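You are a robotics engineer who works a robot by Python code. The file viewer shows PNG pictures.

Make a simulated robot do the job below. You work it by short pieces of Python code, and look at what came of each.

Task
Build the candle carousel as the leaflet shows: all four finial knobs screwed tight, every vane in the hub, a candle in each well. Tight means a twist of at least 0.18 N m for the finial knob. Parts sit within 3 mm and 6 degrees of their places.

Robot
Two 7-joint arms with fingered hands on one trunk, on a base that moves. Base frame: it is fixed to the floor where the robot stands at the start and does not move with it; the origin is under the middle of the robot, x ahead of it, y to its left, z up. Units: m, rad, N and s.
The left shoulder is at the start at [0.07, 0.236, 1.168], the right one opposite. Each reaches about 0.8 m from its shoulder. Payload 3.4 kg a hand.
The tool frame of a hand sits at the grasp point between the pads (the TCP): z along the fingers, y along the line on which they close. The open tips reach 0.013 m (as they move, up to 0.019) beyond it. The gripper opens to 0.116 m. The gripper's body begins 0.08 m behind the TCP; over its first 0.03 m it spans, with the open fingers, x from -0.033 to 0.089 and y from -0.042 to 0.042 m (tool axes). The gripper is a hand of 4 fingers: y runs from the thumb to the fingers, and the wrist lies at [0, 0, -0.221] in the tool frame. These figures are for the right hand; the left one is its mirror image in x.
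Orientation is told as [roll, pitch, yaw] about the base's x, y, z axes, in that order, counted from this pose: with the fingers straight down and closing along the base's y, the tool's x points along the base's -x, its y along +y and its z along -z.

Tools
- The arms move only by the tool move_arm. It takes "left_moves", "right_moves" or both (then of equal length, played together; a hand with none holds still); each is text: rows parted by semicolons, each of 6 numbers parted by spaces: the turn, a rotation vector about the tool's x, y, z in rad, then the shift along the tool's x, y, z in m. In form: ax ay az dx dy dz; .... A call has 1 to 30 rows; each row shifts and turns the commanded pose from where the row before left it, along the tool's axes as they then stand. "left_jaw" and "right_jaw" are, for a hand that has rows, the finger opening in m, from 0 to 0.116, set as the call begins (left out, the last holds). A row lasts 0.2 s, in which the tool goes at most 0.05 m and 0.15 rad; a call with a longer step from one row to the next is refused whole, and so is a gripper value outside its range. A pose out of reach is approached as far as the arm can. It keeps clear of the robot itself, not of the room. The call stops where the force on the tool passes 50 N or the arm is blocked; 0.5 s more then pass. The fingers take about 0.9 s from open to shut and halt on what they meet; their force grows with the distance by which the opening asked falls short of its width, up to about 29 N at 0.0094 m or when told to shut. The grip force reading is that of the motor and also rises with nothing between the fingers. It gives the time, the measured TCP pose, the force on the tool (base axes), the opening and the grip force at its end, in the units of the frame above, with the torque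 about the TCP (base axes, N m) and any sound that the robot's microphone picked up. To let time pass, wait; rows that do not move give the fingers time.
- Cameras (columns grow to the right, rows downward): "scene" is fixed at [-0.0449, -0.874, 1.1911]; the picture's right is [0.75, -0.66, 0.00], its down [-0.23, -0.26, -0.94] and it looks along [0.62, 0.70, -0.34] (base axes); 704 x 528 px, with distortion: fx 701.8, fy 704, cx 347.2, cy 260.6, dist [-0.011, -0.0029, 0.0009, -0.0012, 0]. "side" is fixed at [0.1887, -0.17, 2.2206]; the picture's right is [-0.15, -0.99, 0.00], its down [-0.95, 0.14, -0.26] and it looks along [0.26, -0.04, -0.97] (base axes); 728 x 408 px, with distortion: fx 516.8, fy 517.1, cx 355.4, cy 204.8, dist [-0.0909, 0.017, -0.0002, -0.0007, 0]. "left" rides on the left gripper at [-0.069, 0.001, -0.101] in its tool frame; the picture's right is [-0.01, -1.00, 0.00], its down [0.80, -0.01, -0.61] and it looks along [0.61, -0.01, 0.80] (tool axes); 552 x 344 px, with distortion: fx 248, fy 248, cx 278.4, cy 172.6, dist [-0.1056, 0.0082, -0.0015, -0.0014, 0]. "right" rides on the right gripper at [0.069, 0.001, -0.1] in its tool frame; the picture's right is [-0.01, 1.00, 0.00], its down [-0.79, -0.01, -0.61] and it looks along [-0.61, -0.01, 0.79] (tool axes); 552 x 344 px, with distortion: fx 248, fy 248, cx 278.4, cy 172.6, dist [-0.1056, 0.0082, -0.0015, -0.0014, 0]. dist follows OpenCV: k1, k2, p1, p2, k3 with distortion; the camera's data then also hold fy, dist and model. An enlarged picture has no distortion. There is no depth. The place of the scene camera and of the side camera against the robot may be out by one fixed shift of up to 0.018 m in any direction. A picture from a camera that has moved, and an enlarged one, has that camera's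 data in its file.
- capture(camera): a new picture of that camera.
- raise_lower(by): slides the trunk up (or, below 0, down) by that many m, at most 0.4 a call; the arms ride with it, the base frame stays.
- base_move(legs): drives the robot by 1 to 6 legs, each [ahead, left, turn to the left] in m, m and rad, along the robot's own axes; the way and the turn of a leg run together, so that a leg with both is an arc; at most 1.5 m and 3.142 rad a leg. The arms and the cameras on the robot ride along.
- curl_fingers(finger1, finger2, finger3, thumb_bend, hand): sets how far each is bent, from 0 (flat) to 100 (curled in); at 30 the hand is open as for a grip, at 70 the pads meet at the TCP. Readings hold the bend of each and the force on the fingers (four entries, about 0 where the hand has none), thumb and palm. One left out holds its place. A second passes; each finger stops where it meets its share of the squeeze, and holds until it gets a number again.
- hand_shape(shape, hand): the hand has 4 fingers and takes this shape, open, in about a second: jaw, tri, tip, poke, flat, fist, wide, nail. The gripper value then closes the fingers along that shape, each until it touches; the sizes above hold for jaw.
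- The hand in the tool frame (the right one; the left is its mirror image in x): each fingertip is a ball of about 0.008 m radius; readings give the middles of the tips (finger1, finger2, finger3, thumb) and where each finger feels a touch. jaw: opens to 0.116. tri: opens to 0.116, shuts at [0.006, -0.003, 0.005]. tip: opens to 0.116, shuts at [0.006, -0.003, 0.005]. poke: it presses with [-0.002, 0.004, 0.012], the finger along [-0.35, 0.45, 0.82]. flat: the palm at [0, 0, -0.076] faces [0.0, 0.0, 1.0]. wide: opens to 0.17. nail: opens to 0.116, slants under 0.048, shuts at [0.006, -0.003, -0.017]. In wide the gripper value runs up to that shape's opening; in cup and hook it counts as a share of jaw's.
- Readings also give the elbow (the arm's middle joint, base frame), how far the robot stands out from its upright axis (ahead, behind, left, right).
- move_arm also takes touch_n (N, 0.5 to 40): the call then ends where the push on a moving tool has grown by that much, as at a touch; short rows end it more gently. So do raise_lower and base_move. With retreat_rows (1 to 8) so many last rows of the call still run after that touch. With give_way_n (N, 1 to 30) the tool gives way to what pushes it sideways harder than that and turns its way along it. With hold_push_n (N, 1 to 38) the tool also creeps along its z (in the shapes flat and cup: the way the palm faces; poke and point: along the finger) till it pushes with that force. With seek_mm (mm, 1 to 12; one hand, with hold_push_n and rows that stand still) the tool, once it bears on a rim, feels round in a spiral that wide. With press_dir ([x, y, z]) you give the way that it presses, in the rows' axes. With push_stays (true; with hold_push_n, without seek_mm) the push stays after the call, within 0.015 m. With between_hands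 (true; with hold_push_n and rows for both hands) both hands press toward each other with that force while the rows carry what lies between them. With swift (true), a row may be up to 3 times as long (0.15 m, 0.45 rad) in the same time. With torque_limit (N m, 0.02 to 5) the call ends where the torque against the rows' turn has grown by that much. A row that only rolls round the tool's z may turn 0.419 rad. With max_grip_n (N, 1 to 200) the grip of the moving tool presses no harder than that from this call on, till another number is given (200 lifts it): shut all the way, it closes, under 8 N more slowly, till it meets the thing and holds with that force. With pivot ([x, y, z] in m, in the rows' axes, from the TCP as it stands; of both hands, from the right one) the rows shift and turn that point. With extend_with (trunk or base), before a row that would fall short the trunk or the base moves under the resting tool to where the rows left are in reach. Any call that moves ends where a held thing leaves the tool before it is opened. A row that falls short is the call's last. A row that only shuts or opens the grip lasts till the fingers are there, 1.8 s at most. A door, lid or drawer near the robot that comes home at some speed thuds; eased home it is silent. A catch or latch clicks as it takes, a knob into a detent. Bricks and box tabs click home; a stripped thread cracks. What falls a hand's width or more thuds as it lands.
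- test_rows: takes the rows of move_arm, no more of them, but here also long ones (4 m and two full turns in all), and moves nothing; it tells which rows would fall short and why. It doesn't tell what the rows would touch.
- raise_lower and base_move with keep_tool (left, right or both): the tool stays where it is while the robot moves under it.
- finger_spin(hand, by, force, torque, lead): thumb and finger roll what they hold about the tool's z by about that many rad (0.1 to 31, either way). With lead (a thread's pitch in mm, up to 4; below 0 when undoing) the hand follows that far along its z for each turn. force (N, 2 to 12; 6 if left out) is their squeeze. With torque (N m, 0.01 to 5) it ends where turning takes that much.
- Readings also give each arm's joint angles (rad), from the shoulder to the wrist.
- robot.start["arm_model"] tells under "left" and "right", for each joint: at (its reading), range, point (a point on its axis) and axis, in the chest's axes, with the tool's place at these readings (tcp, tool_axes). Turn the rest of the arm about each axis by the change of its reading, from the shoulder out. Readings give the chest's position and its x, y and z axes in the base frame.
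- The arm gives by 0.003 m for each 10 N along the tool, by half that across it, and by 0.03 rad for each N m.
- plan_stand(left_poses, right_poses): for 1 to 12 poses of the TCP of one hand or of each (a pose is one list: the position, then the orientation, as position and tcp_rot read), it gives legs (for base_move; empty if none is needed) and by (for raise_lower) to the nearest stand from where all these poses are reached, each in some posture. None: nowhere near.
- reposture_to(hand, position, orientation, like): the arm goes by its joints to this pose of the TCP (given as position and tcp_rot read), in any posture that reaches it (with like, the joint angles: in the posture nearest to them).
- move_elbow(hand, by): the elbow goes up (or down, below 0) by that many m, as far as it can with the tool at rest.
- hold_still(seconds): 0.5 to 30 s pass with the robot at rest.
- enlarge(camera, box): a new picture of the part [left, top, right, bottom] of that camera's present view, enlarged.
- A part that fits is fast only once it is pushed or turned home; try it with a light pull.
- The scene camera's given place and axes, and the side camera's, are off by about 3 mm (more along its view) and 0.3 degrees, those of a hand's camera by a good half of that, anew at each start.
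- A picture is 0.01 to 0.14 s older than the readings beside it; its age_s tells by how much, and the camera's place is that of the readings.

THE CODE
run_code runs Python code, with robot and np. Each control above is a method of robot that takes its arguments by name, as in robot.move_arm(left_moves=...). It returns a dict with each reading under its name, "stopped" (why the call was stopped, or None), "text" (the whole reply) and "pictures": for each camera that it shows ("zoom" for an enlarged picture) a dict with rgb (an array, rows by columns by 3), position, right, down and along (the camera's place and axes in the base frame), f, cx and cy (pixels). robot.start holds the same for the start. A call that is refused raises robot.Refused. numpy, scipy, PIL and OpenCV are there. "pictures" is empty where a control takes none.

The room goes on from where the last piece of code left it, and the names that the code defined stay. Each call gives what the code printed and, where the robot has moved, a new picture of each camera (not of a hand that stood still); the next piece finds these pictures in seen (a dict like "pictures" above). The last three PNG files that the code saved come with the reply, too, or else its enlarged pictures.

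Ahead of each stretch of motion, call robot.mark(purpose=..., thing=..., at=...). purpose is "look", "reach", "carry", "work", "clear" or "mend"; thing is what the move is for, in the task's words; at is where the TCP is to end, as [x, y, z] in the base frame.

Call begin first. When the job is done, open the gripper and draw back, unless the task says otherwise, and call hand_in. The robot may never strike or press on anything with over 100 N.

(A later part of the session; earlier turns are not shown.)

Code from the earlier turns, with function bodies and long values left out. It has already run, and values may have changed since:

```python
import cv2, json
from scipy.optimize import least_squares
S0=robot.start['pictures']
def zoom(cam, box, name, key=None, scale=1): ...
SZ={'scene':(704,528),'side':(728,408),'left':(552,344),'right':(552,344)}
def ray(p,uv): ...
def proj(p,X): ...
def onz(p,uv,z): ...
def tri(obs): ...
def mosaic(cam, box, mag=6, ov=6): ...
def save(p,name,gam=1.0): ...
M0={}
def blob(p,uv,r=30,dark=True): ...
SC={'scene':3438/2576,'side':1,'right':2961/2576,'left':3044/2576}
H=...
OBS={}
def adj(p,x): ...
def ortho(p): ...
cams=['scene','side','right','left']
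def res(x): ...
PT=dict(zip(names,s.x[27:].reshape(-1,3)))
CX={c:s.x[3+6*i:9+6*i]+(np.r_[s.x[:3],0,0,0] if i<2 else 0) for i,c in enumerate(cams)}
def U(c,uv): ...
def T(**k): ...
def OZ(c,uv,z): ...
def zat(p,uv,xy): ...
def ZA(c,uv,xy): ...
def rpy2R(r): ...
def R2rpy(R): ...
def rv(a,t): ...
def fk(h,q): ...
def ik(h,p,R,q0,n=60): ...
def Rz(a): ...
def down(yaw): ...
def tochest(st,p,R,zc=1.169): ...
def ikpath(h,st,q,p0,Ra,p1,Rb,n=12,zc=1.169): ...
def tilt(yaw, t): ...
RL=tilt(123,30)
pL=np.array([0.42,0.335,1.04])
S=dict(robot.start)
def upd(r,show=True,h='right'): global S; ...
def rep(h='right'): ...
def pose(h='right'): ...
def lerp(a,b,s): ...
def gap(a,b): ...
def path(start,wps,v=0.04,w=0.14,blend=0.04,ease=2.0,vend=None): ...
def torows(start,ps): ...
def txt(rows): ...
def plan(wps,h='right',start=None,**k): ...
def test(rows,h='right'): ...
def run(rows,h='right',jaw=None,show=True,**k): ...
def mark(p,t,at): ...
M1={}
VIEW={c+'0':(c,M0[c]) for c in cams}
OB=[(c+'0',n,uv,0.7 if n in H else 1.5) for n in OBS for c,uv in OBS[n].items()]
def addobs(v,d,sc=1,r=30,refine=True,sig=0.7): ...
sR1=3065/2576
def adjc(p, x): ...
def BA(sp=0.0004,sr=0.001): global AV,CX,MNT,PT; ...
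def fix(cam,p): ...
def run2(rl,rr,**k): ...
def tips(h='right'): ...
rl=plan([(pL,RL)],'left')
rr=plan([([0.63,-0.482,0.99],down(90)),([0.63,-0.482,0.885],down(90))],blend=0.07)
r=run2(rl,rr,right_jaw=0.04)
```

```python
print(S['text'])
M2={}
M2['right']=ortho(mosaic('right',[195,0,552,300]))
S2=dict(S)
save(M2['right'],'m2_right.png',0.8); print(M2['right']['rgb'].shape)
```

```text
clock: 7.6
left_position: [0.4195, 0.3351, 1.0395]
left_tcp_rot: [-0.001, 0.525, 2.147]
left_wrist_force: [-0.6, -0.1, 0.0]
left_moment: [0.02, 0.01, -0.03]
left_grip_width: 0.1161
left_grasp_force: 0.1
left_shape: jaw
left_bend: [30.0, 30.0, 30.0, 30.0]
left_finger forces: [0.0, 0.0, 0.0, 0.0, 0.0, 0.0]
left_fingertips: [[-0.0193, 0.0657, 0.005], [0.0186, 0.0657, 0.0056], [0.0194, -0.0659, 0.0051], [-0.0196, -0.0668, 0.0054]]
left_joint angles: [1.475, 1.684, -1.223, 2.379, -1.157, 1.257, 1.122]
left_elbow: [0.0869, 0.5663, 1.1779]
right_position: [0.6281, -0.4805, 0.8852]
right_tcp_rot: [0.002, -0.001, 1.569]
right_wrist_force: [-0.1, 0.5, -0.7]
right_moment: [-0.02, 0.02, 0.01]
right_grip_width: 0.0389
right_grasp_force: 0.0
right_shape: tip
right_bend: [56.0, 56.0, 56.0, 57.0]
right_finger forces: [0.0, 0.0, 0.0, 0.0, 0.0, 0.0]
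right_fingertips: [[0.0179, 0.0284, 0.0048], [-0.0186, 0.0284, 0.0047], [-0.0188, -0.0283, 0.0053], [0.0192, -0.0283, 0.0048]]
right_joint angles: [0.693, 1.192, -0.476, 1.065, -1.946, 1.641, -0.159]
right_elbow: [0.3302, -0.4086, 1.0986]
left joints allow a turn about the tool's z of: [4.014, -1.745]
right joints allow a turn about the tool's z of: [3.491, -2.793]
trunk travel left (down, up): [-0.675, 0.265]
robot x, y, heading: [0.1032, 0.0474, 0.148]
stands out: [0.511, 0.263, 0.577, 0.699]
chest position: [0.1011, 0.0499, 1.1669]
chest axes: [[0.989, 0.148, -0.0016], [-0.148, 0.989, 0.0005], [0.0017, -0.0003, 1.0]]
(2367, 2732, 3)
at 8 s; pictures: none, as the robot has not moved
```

View /workdir/runs/start0/m2_right.png

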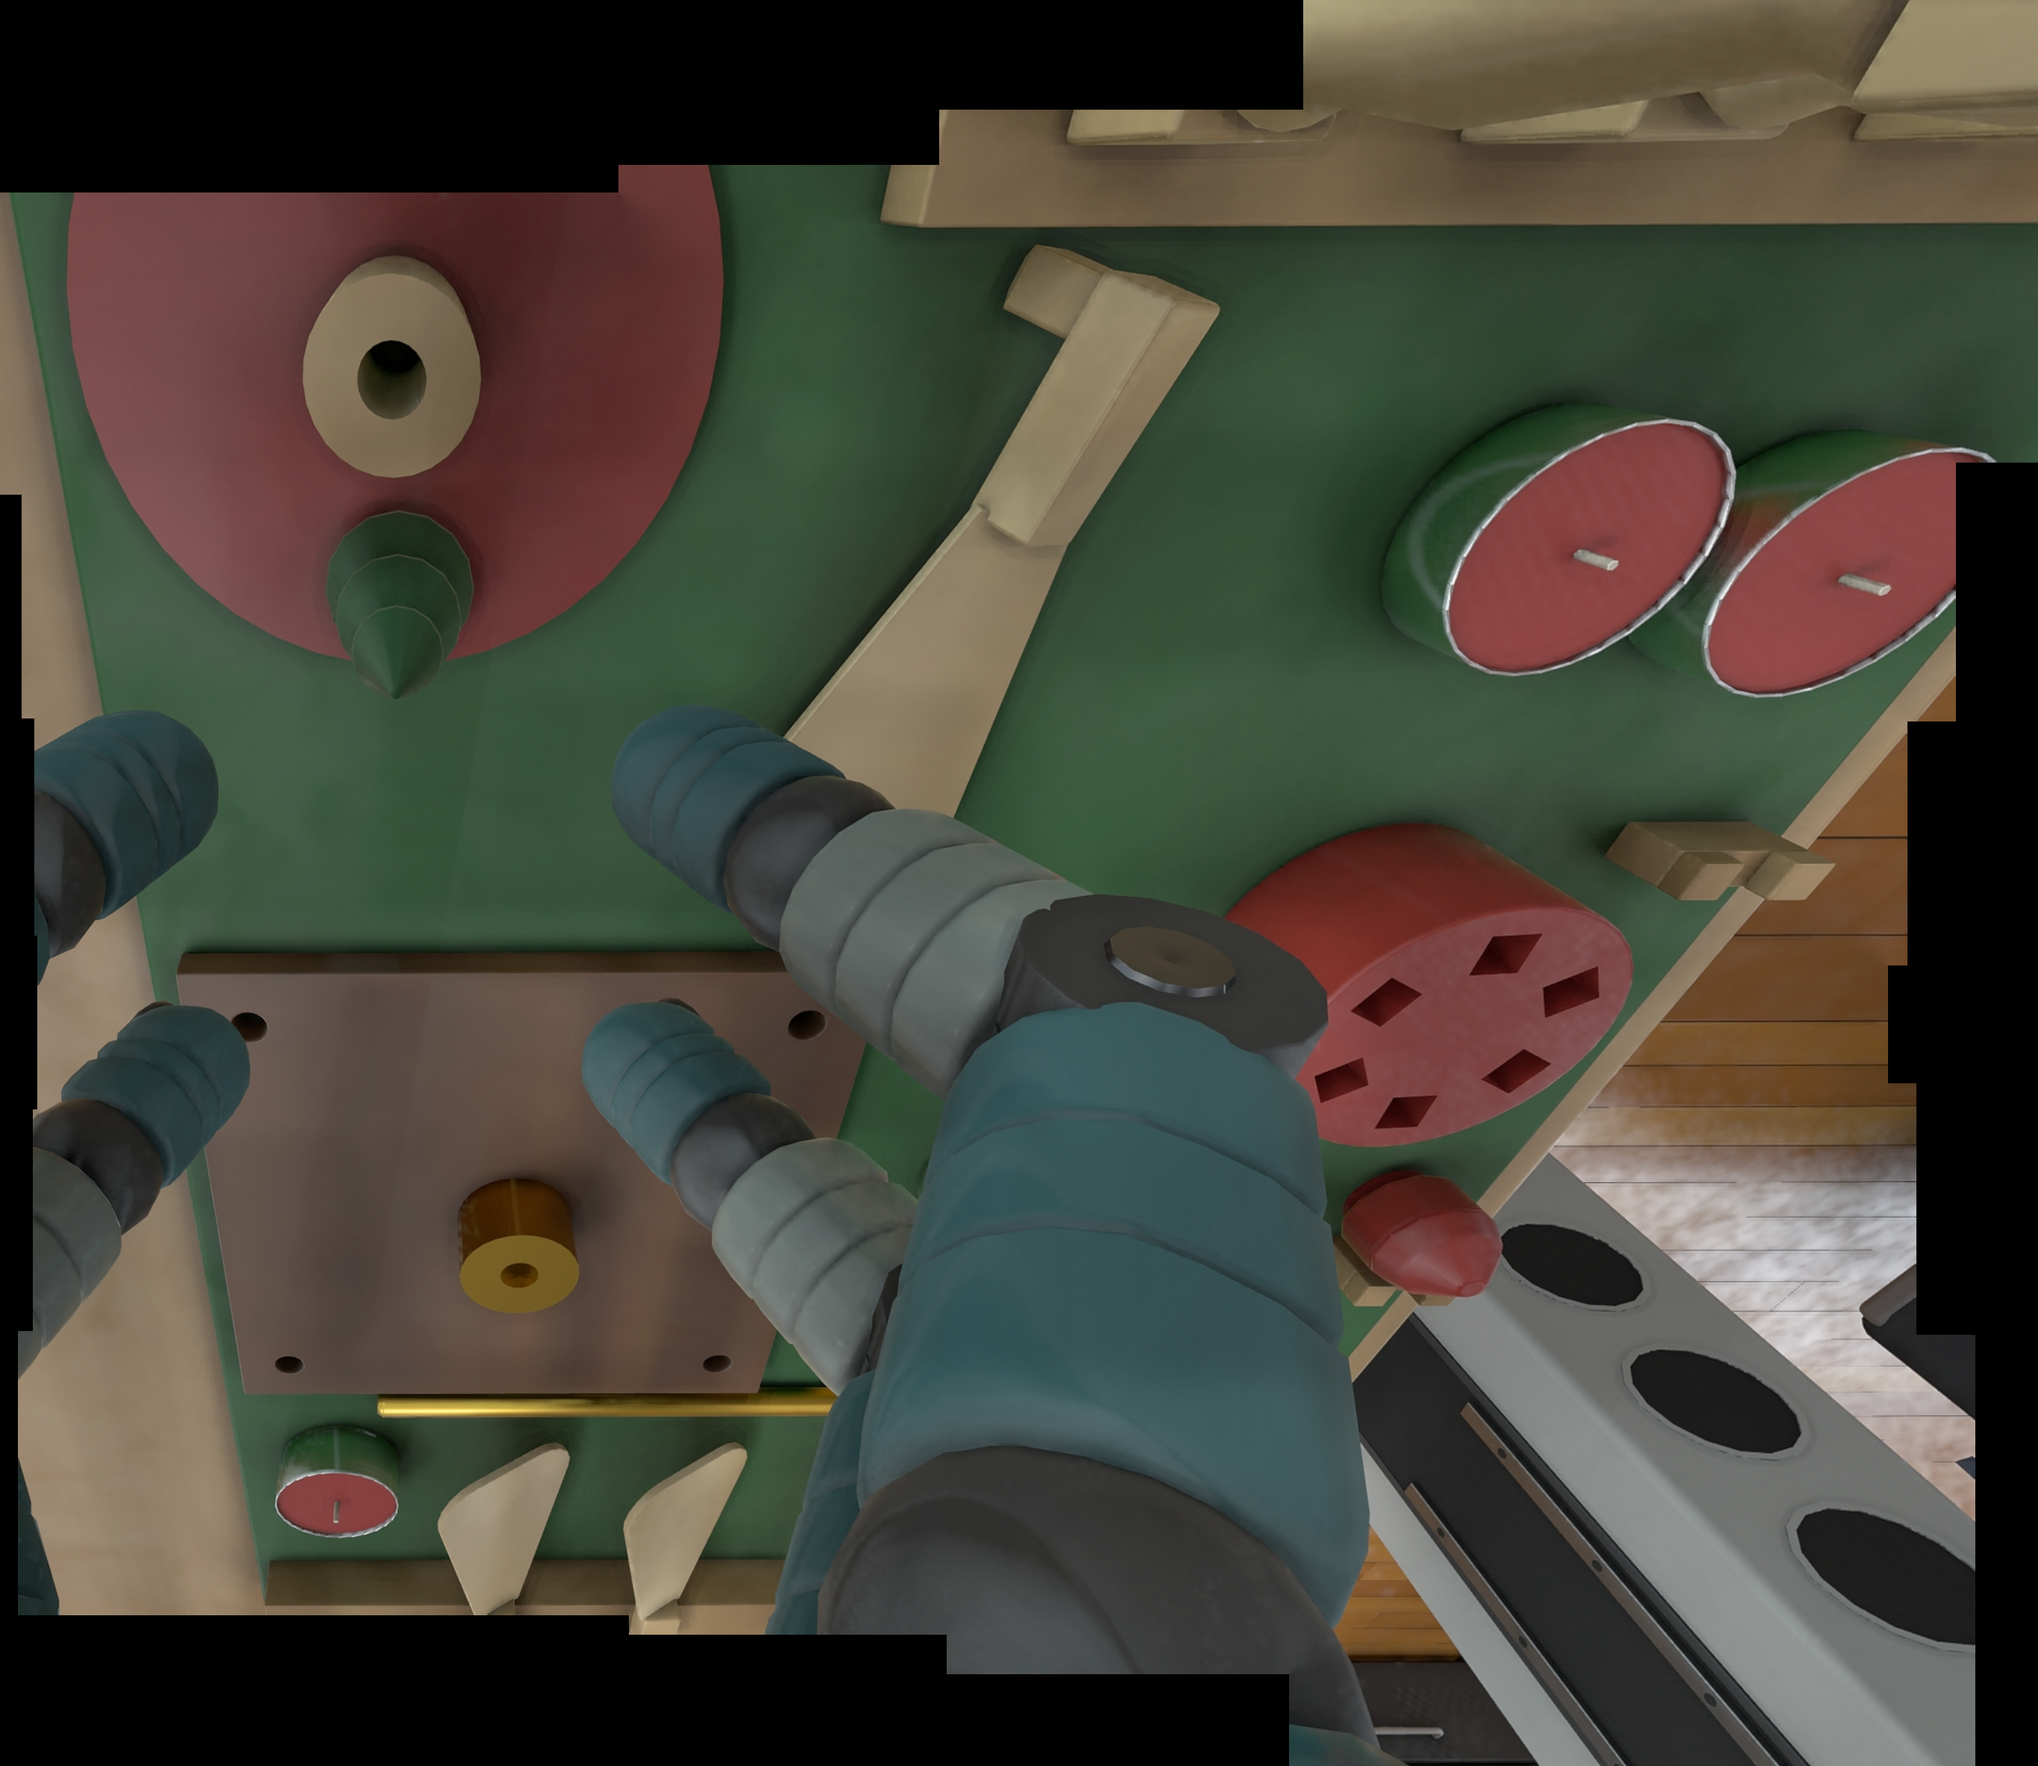

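```python
sR2=2732/2068
VIEW['right2']=('right',M2['right'])
addobs('right2',dict(dB=(818,1040),dC=(293,1384),dA=(727,1383),h5=(1528,968),h4=(1594,1006),h3=(1539,1087),h2=(1426,1128),h1=(1361,1096),h0=(1406,1017)),sR2,r=62,sig=1.0)
addobs('right2',dict(dD=(252,1042),bush=(527,1294),tt=(397.5,385),k0=(1491,1308)),sR2,refine=False,sig=1.5)
BA(); A0={c:AV[c+'0'] for c in cams}
for n in ['bA','bB','bC','bD','pin','dA','dB','dC','dD','bush','tt','p0','p1','p2','p3','k0','k1','k2','k3','rk']: print(n,PT[n])
# fingertip balls as seen: compare to readings
c=AV['right2']; W=tips()
im=M2['right']['rgb'].copy()
for w in W:
    uv=proj(c,w)[0]; d=(w-c['position'])@c['along']
    dirv=(w-c['position'])/np.linalg.norm(w-c['position']); e1=np.cross(dirv,[0,0,1]); e1/=np.linalg.norm(e1); e2=np.cross(dirv,e1)
    pts=proj(c,[w+0.008*(np.cos(a)*e1+np.sin(a)*e2) for a in np.linspace(0,6.283,40)])
    cv2.polylines(im,[pts.astype(np.int32)],True,(255,255,0),2)
save(im[850:1750,0:1300],'z1.png',0.8)
```

```text
cost 6727.690005832677 n 164 
CX [ 0.0062  0.0065 -0.0199  0.0213 -0.0056 -0.0063] [ 0.0073  0.0538 -0.0073 -0.0286 -0.0012 -0.0169] 
MNT {'right': array([-0.0089,  0.0003,  0.0023,  0.0066,  0.0128,  0.0036]), 'left': array([ 0.0139,  0.0024, -0.0005,  0.003 , -0.0072,  0.0004])}
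right0 [ 0.0006  0.0014  0.0026  0.0014  0.0019 -0.0208]
left0 [ 0.0006  0.0001 -0.0004  0.0031 -0.0025 -0.0005]
right1 [-0.0014 -0.0015 -0.0006  0.0012 -0.0051 -0.0137]
left1 [-0.0006 -0.0012  0.0005 -0.0027  0.0018 -0.0001]
right2 [ 0.0008  0.0011 -0.0021 -0.0041 -0.0005  0.035 ]
res left0 dA [1.7096 3.3376]
res side0 dB [-6.0767  0.6224]
res right0 dB [5.7826 4.4714]
res scene0 dC [-3.6675 -0.5842]
res side0 dC [1.5088 7.0631]
res right0 dC [1.9449 1.2903]
res side0 dD [-5.7789  5.4397]
res right0 dD [6.6823 7.3152]
res side0 bush [-1.2446  2.5747]
res right0 bush [3.029  1.9224]
res scene0 bA [ 0.816  -2.5308]
res right0 bA [-1.5454 -2.6629]
res scene0 bC [2.3537 0.5161]
res right0 bC [ 2.1688 -1.7051]
res side0 rk [1.094  1.7888]
res side0 tt [22.5036 -9.2251]
res right0 tt [-39.1593 -27.6499]
res side0 h0 [-2.7168 -1.7951]
res right0 h0 [4.299  2.6572]
res side0 h1 [-2.0702 -1.4773]
res right0 h1 [3.4037 2.0599]
res right0 h2 [1.8616 1.9159]
res right0 h3 [1.6562 2.0018]
res side0 h4 [-1.7763 -1.6596]
res right0 h4 [2.6995 2.5677]
res side0 h5 [-2.8371 -1.7462]
res right0 h5 [4.1892 2.7761]
res side0 c2 [ 0.4987 -4.4502]
res scene0 c4 [ 4.0823 -0.8944]
res side0 c4 [-3.9284 -1.2468]
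res scene0 p2 [ 3.947  -4.2952]
res right1 dB [1.9847 2.8688]
res right1 dC [-4.8444 -1.7606]
res right1 dD [-2.0838  4.5221]
res right1 bush [-1.8468  0.8234]
res right1 rk [0.3153 2.7111]
res right1 h3 [-0.5544 -1.8451]
res right1 h5 [1.898  0.3248]
res right1 k0 [-6.3703 -7.5679]
res right1 p2 [ 4.516  -8.2718]
res right1 p3 [ 2.8748 -5.5034]
res right0 k0 [-6.3335 -0.194 ]
res right2 dB [ 11.0109 -13.5483]
res right2 dC [-10.218    0.0137]
res right2 dA [-9.9747  4.0981]
res right2 h5 [ 5.8037 -4.9948]
res right2 h1 [ 4.6274 -4.6508]
res right2 h0 [ 6.6235 -7.4139]
res right2 dD [ 11.9612 -22.5656]
res right2 bush [  1.0954 -10.7704]
res right2 tt [-31.6994  68.0549]
res right2 k0 [-5.9243  8.7378]
bA [0.4916 0.1226 0.8091]
bB [0.5361 0.0127 0.807 ]
bC [0.6015 0.1659 0.8102]
bD [0.6458 0.0566 0.8089]
pin [0.569  0.0896 0.8211]
dA [ 0.5461 -0.2907  0.7964]
dB [ 0.5456 -0.4092  0.7946]
dC [ 0.6624 -0.2936  0.7992]
dD [ 0.6623 -0.4107  0.7988]
bush [ 0.6046 -0.3514  0.8146]
tt [ 0.6401 -0.5179  0.8019]
p0 [ 0.3847 -0.5661  0.939 ]
p1 [ 0.4348 -0.5668  0.9393]
p2 [ 0.4847 -0.5678  0.9397]
p3 [ 0.5346 -0.5684  0.9398]
k0 [ 0.3833 -0.3468  0.816 ]
k1 [ 0.4269 -0.3403  0.8156]
k2 [ 0.4276 -0.2885  0.8163]
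k3 [ 0.4628 -0.3007  0.8166]
rk [ 0.6589 -0.1535  0.8076]
tips tool [[0.0179, 0.0284, 0.0048], [-0.0186, 0.0284, 0.0047], [-0.0188, -0.0283, 0.0053], [0.0192, -0.0283, 0.0048]] forces [0.0, 0.0, 0.0, 0.0, 0.0, 0.0]
at 8 s; pictures: z1.png
```

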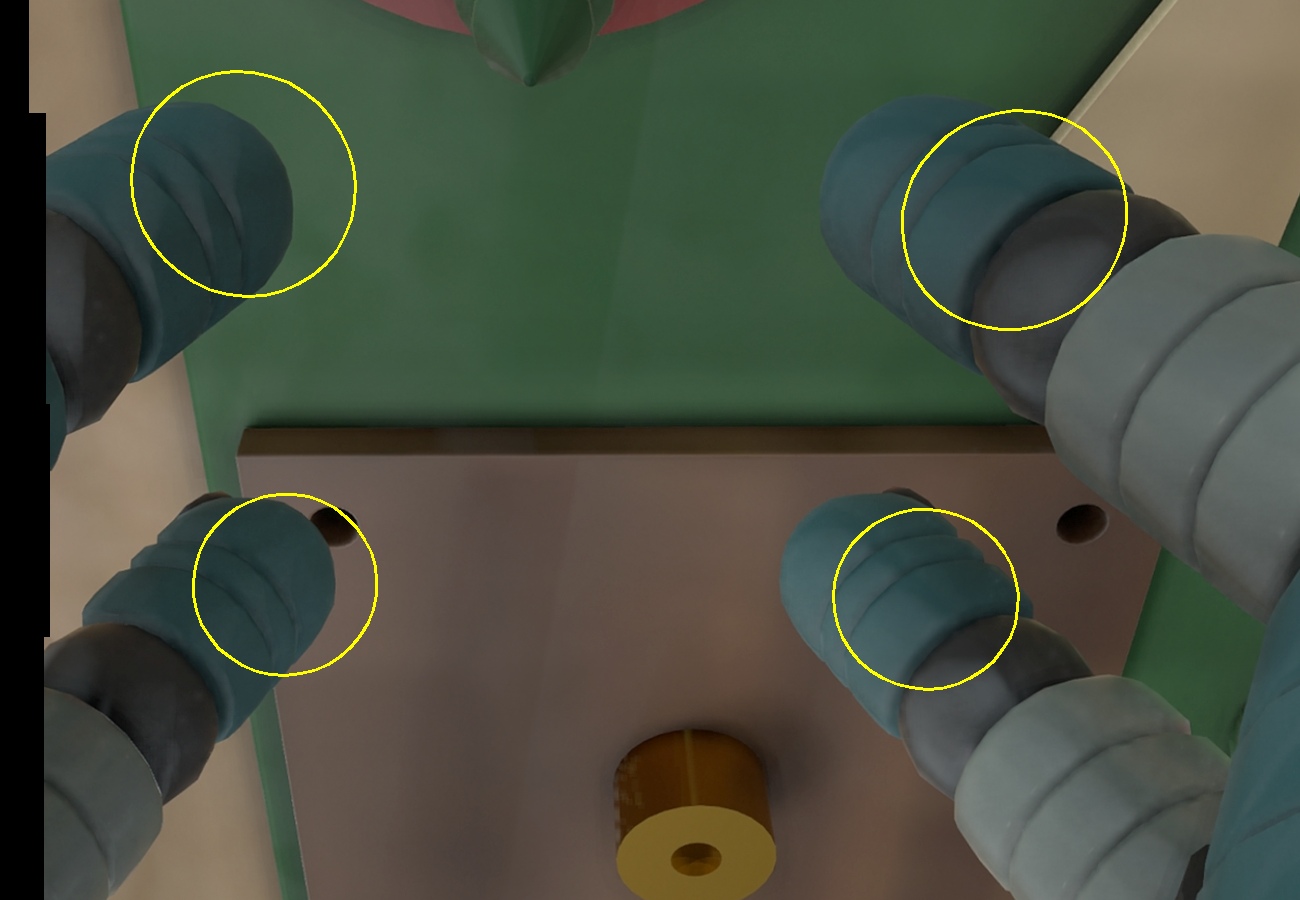

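```python
OB=[o for o in OB if not(o[0]=='right2' and o[1]=='tt')]
BA(); A0={c:AV[c+'0'] for c in cams}
for n in ['bA','bB','bC','bD','pin','dA','dB','dC','dD','bush','tt','p0','p1','p2','p3','k0','k1','k2','k3','rk']: print(n,PT[n])
print('tt now',onz(AV['right2'],(np.array([397.5,385])+.5)*sR2-.5,PT['tt'][2]))
a=robot.capture(camera='scene')['pictures']['scene']['rgb']
d=np.abs(cv2.GaussianBlur(a,(0,0),1).astype(int)-cv2.GaussianBlur(S0['scene']['rgb'],(0,0),1)).max(2)
save(np.clip(d*5,0,255).astype(np.uint8),'z1.png')
z=zoom('scene',[520,310,680,430],'z2.png')
```

```text
cost 42.55372686524792 n 162 
CX [ 0.004   0.0115 -0.0029  0.0036  0.0012 -0.0013] [ 0.0036  0.0144 -0.0009  0.0006 -0.0002 -0.0009] 
MNT {'right': array([ 0.0005, -0.0019, -0.001 ,  0.0002, -0.0018,  0.0019]), 'left': array([-0.0001,  0.0014,  0.0005, -0.0012,  0.0034,  0.003 ])}
right0 [ 0.0006  0.0002 -0.     -0.0004 -0.     -0.0006]
left0 [-0.      0.     -0.0003 -0.0002 -0.0003 -0.0005]
right1 [-0.0006 -0.0001  0.0003  0.0004 -0.0001 -0.0001]
left1 [-0.0001 -0.0001  0.0004 -0.0004  0.0003  0.0004]
right2 [ 0.0001 -0.0001 -0.0003 -0.0002 -0.      0.0004]
res side0 c1 [-4.5878  0.6763]
res side0 c2 [-1.4488 -4.2371]
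bA [0.4868 0.1335 0.8005]
bB [0.5326 0.0221 0.8008]
bC [0.598  0.1792 0.8005]
bD [0.6437 0.0679 0.8009]
pin [0.5654 0.1008 0.8133]
dA [ 0.5449 -0.2835  0.7955]
dB [ 0.5439 -0.4039  0.7956]
dC [ 0.6651 -0.2845  0.7957]
dD [ 0.664  -0.4048  0.796 ]
bush [ 0.6043 -0.3442  0.8139]
tt [ 0.628  -0.4895  0.8287]
p0 [ 0.3839 -0.5602  0.9453]
p1 [ 0.4341 -0.5608  0.9454]
p2 [ 0.4841 -0.5613  0.945 ]
p3 [ 0.5342 -0.5618  0.945 ]
k0 [ 0.3815 -0.3397  0.8165]
k1 [ 0.4242 -0.3344  0.8166]
k2 [ 0.4245 -0.2825  0.8165]
k3 [ 0.4602 -0.2943  0.8167]
rk [ 0.6581 -0.1441  0.8034]
tt now [ 0.6294 -0.5307  0.8287]
at 8 s; pictures: z1.png, z2.png
```

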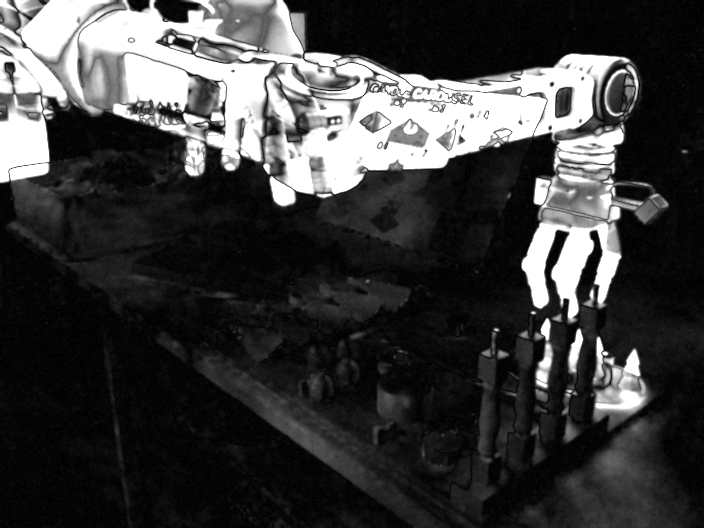

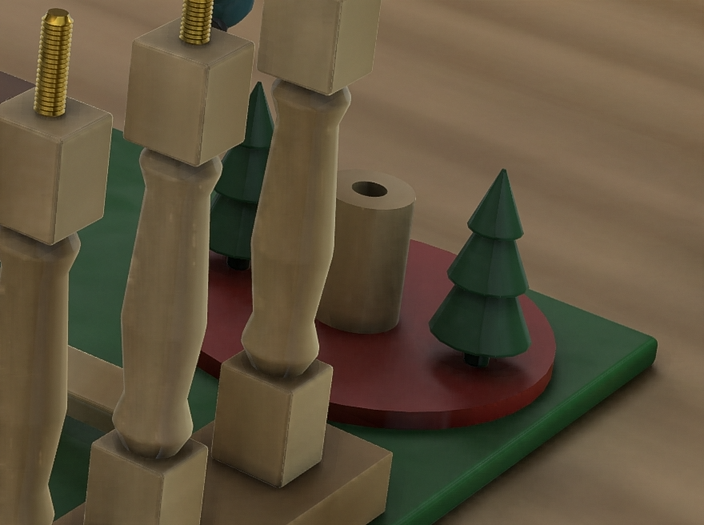

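```python
zc=fix('scene',z)
X,rr_=tri([(zc,(369,190)),(AV['right2'],(np.array([397.5,385])+.5)*sR2-.5)]); print(X,rr_)
TT=X
def tcp_for(P,R,off=(0.0187,0,0.005)): return np.array(P,float)-R@np.array(off)
g=tcp_for([TT[0],TT[1],0.818],down(90)); print(g)
rows=plan([(g+[0,0,0.05],down(90)),(g,down(90))],v=0.02,blend=0.015); test(rows)
mark('reach','turntable',g)
r=run(rows); print(tips())
```

```text
[ 0.6295 -0.5307  0.8281] [0.0002 0.0002]
[ 0.6295 -0.512   0.823 ]
7 rows: every row is in reach
right fingertips at the last pose, as now bent (base frame): [[0.602, -0.531, 0.819], [0.602, -0.493, 0.818], [0.658, -0.493, 0.819], [0.658, -0.531, 0.819]]
t 9.5 stop: None | p [0.6298, -0.5123, 0.8246] rpy [ 0.1 -0.1 90. ] F [-0.3, -0.6, 0.1] M [-0.03, 0.04, -0.02] w 0.0389 g 0.0
   >> right joints allow a turn about the tool's z of: [3.491, -2.618]
tips tool [[0.0179, 0.0284, 0.0048], [-0.0186, 0.0284, 0.0047], [-0.0188, -0.0283, 0.0053], [0.0192, -0.0283, 0.0048]] forces [0.1, 0.0, 0.0, 0.0, 0.1, 0.0]
[[ 0.6014 -0.5302  0.8198]
 [ 0.6014 -0.4937  0.82  ]
 [ 0.6581 -0.4935  0.8193]
 [ 0.6581 -0.5315  0.8197]]
at 9 s; pictures: scene, right, side
```

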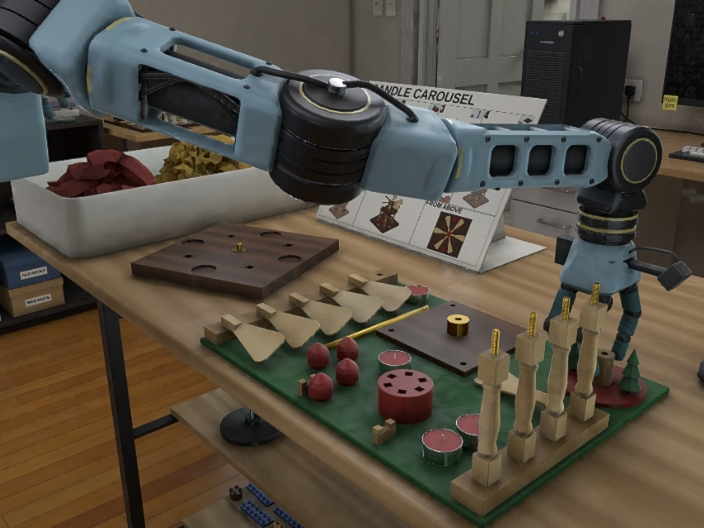

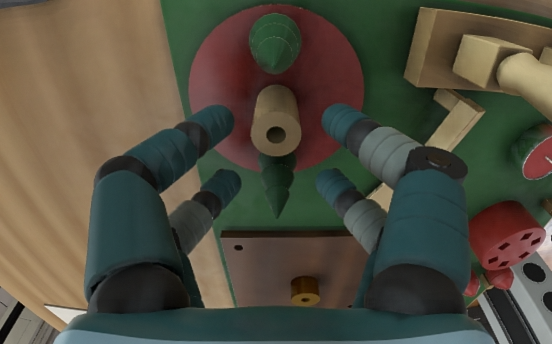

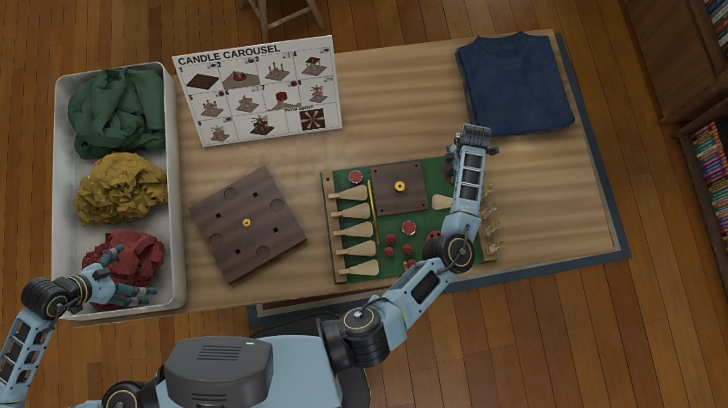

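```python
def circ3(c,r,n=(0,0,1),k=48):
    n=np.array(n,float); n/=np.linalg.norm(n); e1=np.cross(n,[1,0,0] if abs(n[0])<.9 else [0,1,0]); e1/=np.linalg.norm(e1); e2=np.cross(n,e1)
    return np.array([c+r*(np.cos(a)*e1+np.sin(a)*e2) for a in np.linspace(0,2*np.pi,k)])
def draw(p,curves,col=(255,255,0),im=None,th=1,gam=0.8):
    if im is None: im=(255*(p['rgb']/255.)**gam).astype(np.uint8).copy()
    for c in curves:
        uv=proj(p,c)
        if len(uv)==1: cv2.drawMarker(im,tuple(int(round(x)) for x in uv[0]),col,cv2.MARKER_CROSS,9,1)
        else: cv2.polylines(im,[np.round(uv*16).astype(np.int32)],False,col,th,cv2.LINE_AA,4)
    return im
def balls(p,W,r=0.008): return [circ3(w,r,w-p['position']) for w in W]
def view(cam,X,half=None,mag=6,mos=False):
    # enlarged, corrected view around the world point X
    base=robot.capture(camera=cam)['pictures'][cam]
    u,v=proj(fix(cam,base),X)[0]; W,H=SZ[cam]
    bw,bh=int(W/mag)+1,int(H/mag)+1
    if half is not None:
        box=[max(0,u-half[0]),max(0,v-half[1]),min(W,u+half[0]),min(H,v+half[1])]
        return fix(cam,mosaic(cam,box,mag=mag))
    x0=int(np.clip(u-bw/2,0,W-bw)); y0=int(np.clip(v-bh/2,0,H-bh))
    return fix(cam,robot.enlarge(camera=cam,box=[x0,y0,x0+bw,y0+bh])['pictures']['zoom'])
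v=view('right',TT,half=(95,85))
im=draw(v,balls(v,tips())+[circ3(TT,0.011),circ3(TT-[0,0,0.0083],0.011)])
save(im,'z1.png')
```

```text
tips tool [[0.0179, 0.0284, 0.0048], [-0.0186, 0.0284, 0.0047], [-0.0188, -0.0283, 0.0053], [0.0192, -0.0283, 0.0048]] forces [0.1, 0.0, 0.0, 0.0, 0.1, 0.0]
at 9 s; pictures: z1.png
```

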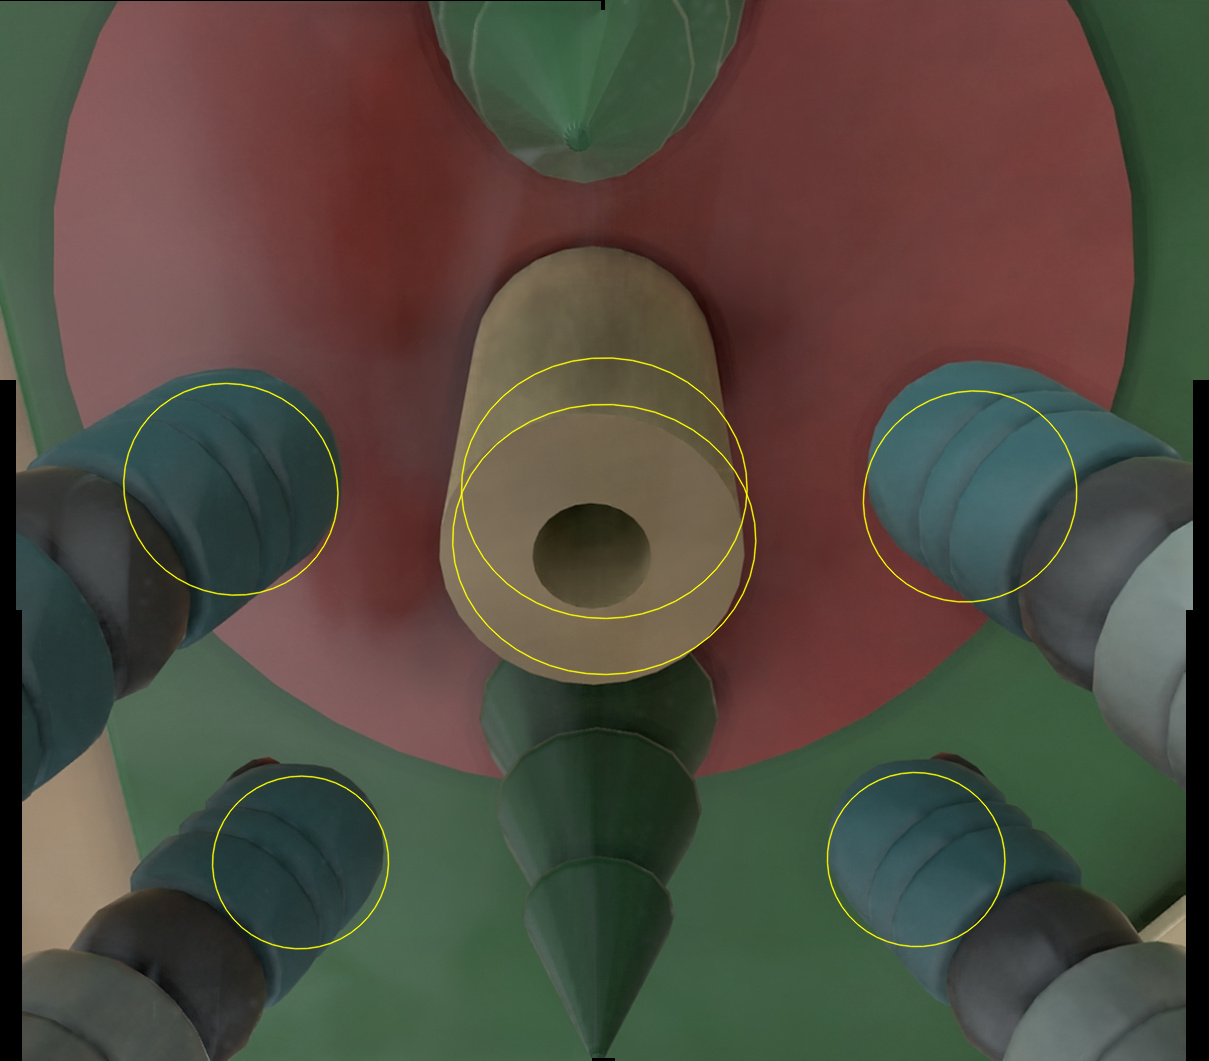

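```python
mark('reach','turntable',pose()[0])
r=run([np.array([0,0,0,-0.0012,-0.0008,0.001])]+[np.zeros(6)]*3,jaw=0.016); tips(); print(S['text'])
```

```text
t 10.8 stop: None | p [0.6305, -0.5114, 0.8247] rpy [ 0.1 -0.1 90. ] F [0.5, -0.6, 0.6] M [0.04, 0.03, -0.02] w 0.0195 g 10.3
   >> right joints allow a turn about the tool's z of: [3.491, -2.618]
tips tool [[0.0184, 0.0149, 0.0042], [-0.019, 0.0139, 0.0025], [-0.0194, -0.0123, 0.0031], [0.0192, -0.0159, 0.0026]] forces [9.4, 9.3, 8.9, 0.0, 9.3, 0.0]
clock: 10.8
left_position: [0.4196, 0.3352, 1.0395]
left_tcp_rot: [-0.001, 0.525, 2.147]
left_wrist_force: [-0.2, 0.5, 0.3]
left_mean force: [0.03, -0.1, -0.09]
left_moment: [0.0, -0.02, -0.03]
left_grip_width: 0.1161
left_grasp_force: 0.2
left_shape: jaw
left_bend: [30.0, 30.0, 30.0, 30.0]
left_finger forces: [0.0, 0.0, 0.1, 0.0, 0.0, 0.1]
left_fingertips: [[-0.0193, 0.0657, 0.005], [0.0186, 0.0657, 0.0056], [0.0194, -0.0659, 0.0051], [-0.0196, -0.0668, 0.0054]]
left_joint angles: [1.475, 1.684, -1.223, 2.379, -1.157, 1.257, 1.122]
left_elbow: [0.0869, 0.5663, 1.1779]
right_position: [0.6305, -0.5114, 0.8247]
right_tcp_rot: [0.002, -0.001, 1.571]
right_wrist_force: [0.5, -0.6, 0.6]
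right_mean force: [0.29, 0.01, 0.33]
right_moment: [0.04, 0.03, -0.02]
right_grip_width: 0.0195
right_grasp_force: 10.3
right_shape: tip
right_bend: [66.0, 67.0, 67.0, 63.0]
right_finger forces: [9.4, 9.3, 8.9, 0.0, 9.3, 0.0]
right_fingertips: [[0.0184, 0.0149, 0.0042], [-0.019, 0.0139, 0.0025], [-0.0194, -0.0123, 0.0031], [0.0192, -0.0159, 0.0026]]
right_touch: [[0.0158, 0.0105, 0.0042], [-0.0176, 0.009, 0.0034], [-0.018, -0.0078, 0.0044], [0.0176, -0.011, 0.0038]]
right_joint angles: [0.756, 1.07, -0.536, 0.759, -2.018, 1.497, -0.34]
right_elbow: [0.3524, -0.3877, 1.0799]
right joints allow a turn about the tool's z of: [3.491, -2.618]
trunk travel left (down, up): [-0.675, 0.265]
robot x, y, heading: [0.1032, 0.0474, 0.148]
stands out: [0.501, 0.263, 0.577, 0.73]
chest position: [0.1013, 0.0499, 1.1669]
chest axes: [[0.989, 0.148, -0.0018], [-0.148, 0.989, 0.0005], [0.0018, -0.0003, 1.0]]
at 11 s; pictures: scene, right, side
```

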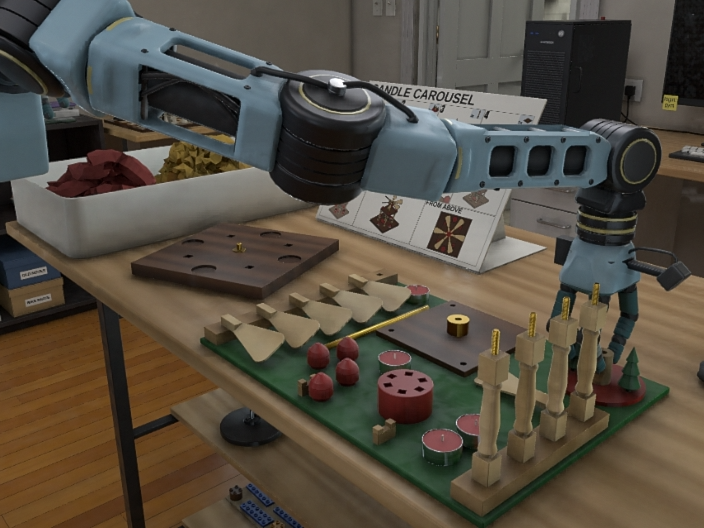

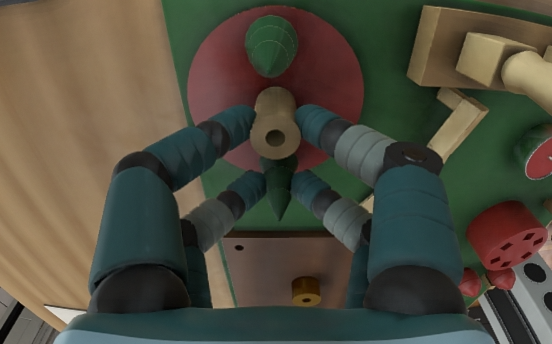

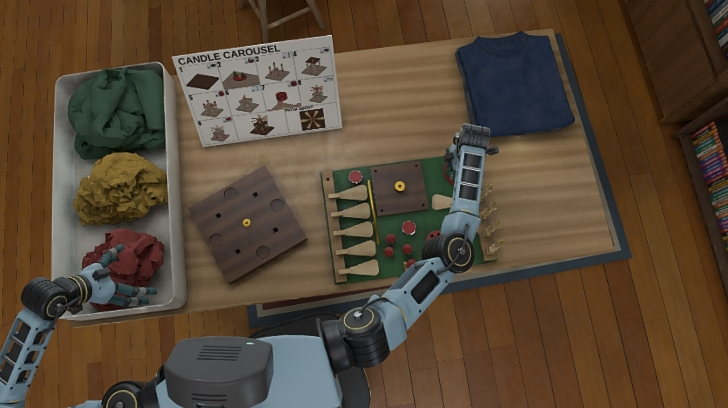

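```python
v=view('right',TT,half=(95,85))
im=draw(v,balls(v,tips())+[circ3(TT,0.011)])
save(im,'z1.png')
vs=view('scene',TT-[0,0,0.01]); save(draw(vs,balls(vs,tips())+[circ3(TT,0.011)]),'z2.png')
```

```text
tips tool [[0.0184, 0.0149, 0.0042], [-0.019, 0.0139, 0.0025], [-0.0194, -0.0123, 0.0031], [0.0192, -0.0159, 0.0026]] forces [9.4, 9.3, 8.9, 0.0, 9.3, 0.0]
tips tool [[0.0184, 0.0149, 0.0042], [-0.019, 0.0139, 0.0025], [-0.0194, -0.0123, 0.0031], [0.0192, -0.0159, 0.0026]] forces [9.4, 9.3, 8.9, 0.0, 9.3, 0.0]
at 11 s; pictures: z1.png, z2.png
```

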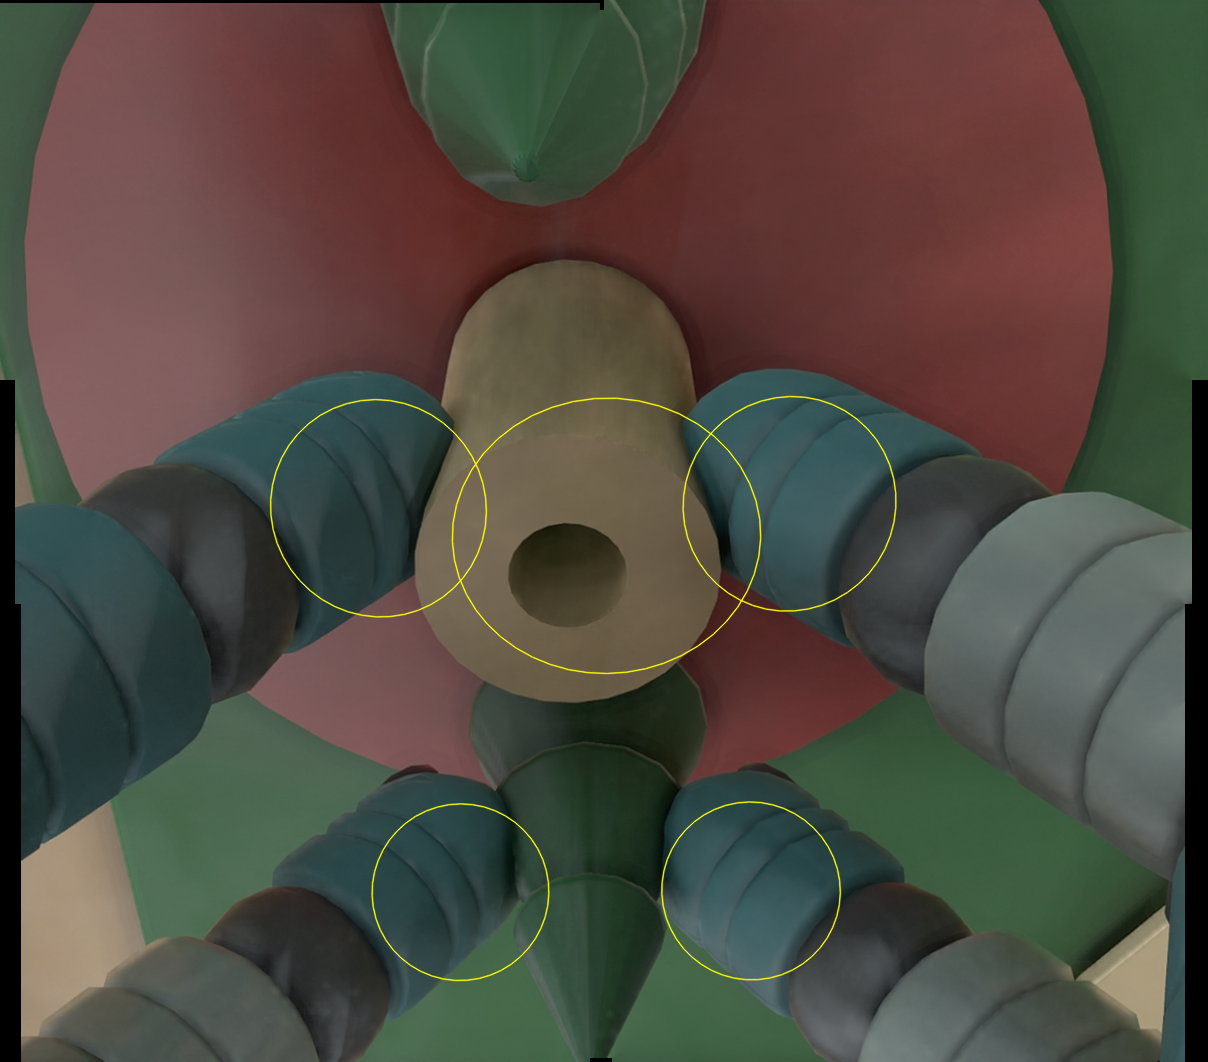

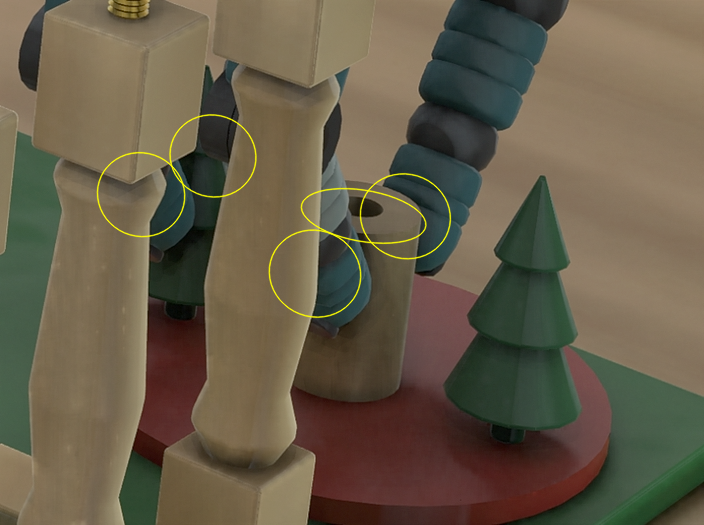

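```python
p,R=pose()
a=onz(v,(567.5,575),0.8283); b=onz(v,(525,168),0.8462); print(a,b, tri([(v,(567.5,575)),(vs,(357,206))]), tri([(v,(525,168)),(vs,(543,177))]))
off=R.T@(a-p); print('off',off); ang=np.degrees(np.arctan2(*(a-b)[[1,0]])); print(ang)
BC=np.mean([PT[k] for k in('bA','bB','bC','bD')],0)
BY=np.degrees(np.mean([np.arctan2(*(PT['bC']-PT['bA'])[[1,0]]),np.arctan2(*(PT['bD']-PT['bB'])[[1,0]])])); print(BC,BY)
Rt=down(90+(BY+90-ang))
hov=tcp_for([BC[0],BC[1],0.8283+0.0336],Rt,off); print(hov)
rows=plan([(p+[0,0,0.085],R),(hov+[0,0,0.05],Rt),(hov,Rt)],blend=0.04); test(rows)
mark('carry','turntable',hov)
r=run(rows); tips(); print(S['right_joint angles'])
```

```text
[ 0.6323 -0.5283  0.8283] [ 0.6335 -0.5613  0.8462] (array([ 0.6323, -0.528 ,  0.8279]), array([0.0001, 0.0001])) (array([ 0.6336, -0.5614,  0.8462]), array([0., 0.]))
off [ 0.0169 -0.0018 -0.0036]
92.20684073136044
[0.5653 0.1007 0.8007] 22.370584661226246
[0.5578 0.1159 0.8583]
21 rows: every row is in reach
right fingertips at the last pose, as now bent (base frame): [[0.551, 0.093, 0.851], [0.539, 0.129, 0.852], [0.564, 0.139, 0.852], [0.58, 0.104, 0.853]]
t 16.6 stop: None | p [0.5592, 0.1159, 0.856] rpy [ -0.3   0.3 109.9] F [-0.1, -0.3, -0.9] M [0.01, 0.0, -0.03] w 0.0196 g 8.1
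   >> right joints allow a turn about the tool's z of: [2.269, -4.014]
tips tool [[0.0184, 0.0149, 0.0042], [-0.019, 0.0139, 0.0025], [-0.0194, -0.0123, 0.0031], [0.0186, -0.0167, 0.0035]] forces [5.1, 4.9, 4.8, 0.0, 4.9, 0.2]
[1.127, 0.23, -1.306, 1.482, -2.025, 1.674, 0.969]
at 17 s; pictures: scene, right, side
```

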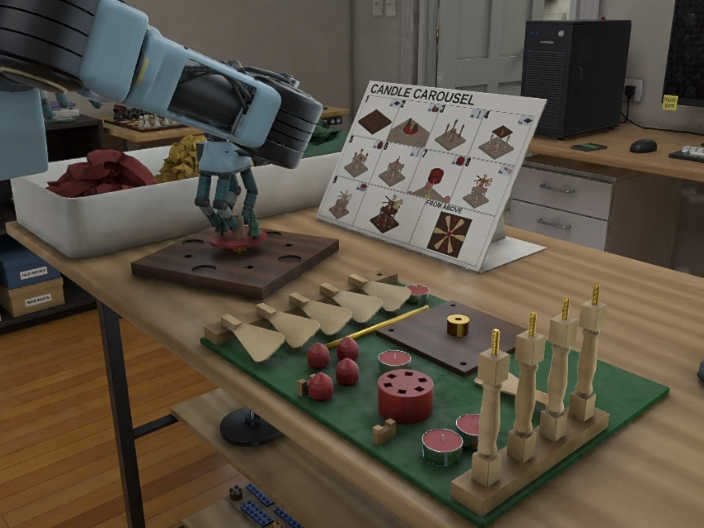

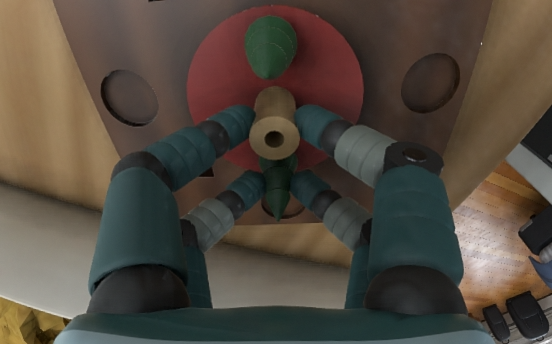

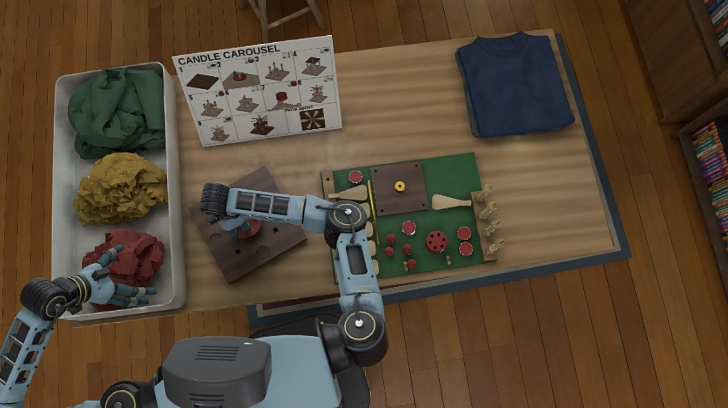

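```python
def basecurves():
    c=[]; A=Rz(np.radians(BY))
    sq=lambda h:np.array([[h,h,0],[-h,h,0],[-h,-h,0],[h,-h,0],[h,h,0]])@A.T
    for k in('bA','bB','bC','bD'): c.append(PT[k]+sq(0.0062))
    c.append(BC+sq(0.125))
    for k in range(4): c.append(circ3(BC+Rz(np.radians(BY+90*k))@[0.098,0,0],0.0197))
    return c
p,R=pose(); ttop=p+R@off
vl=view('left',BC,half=(85,65),mag=6); vs=view('scene',BC,half=(110,50)); vr=view('right',ttop,half=(190,110),mag=4)
cur=basecurves()+[circ3(ttop,0.011),circ3(ttop-[0,0,0.0348],0.048),circ3(ttop-[0,0,0.0406],0.048),circ3(PT['pin'],0.0037)]
save(draw(vl,cur),'z1.png'); save(draw(vs,cur),'z2.png'); save(draw(vr,cur),'z3.png'); print(ttop)
```

```text
[0.5666 0.1006 0.8597]
at 17 s; pictures: z1.png, z2.png, z3.png
```

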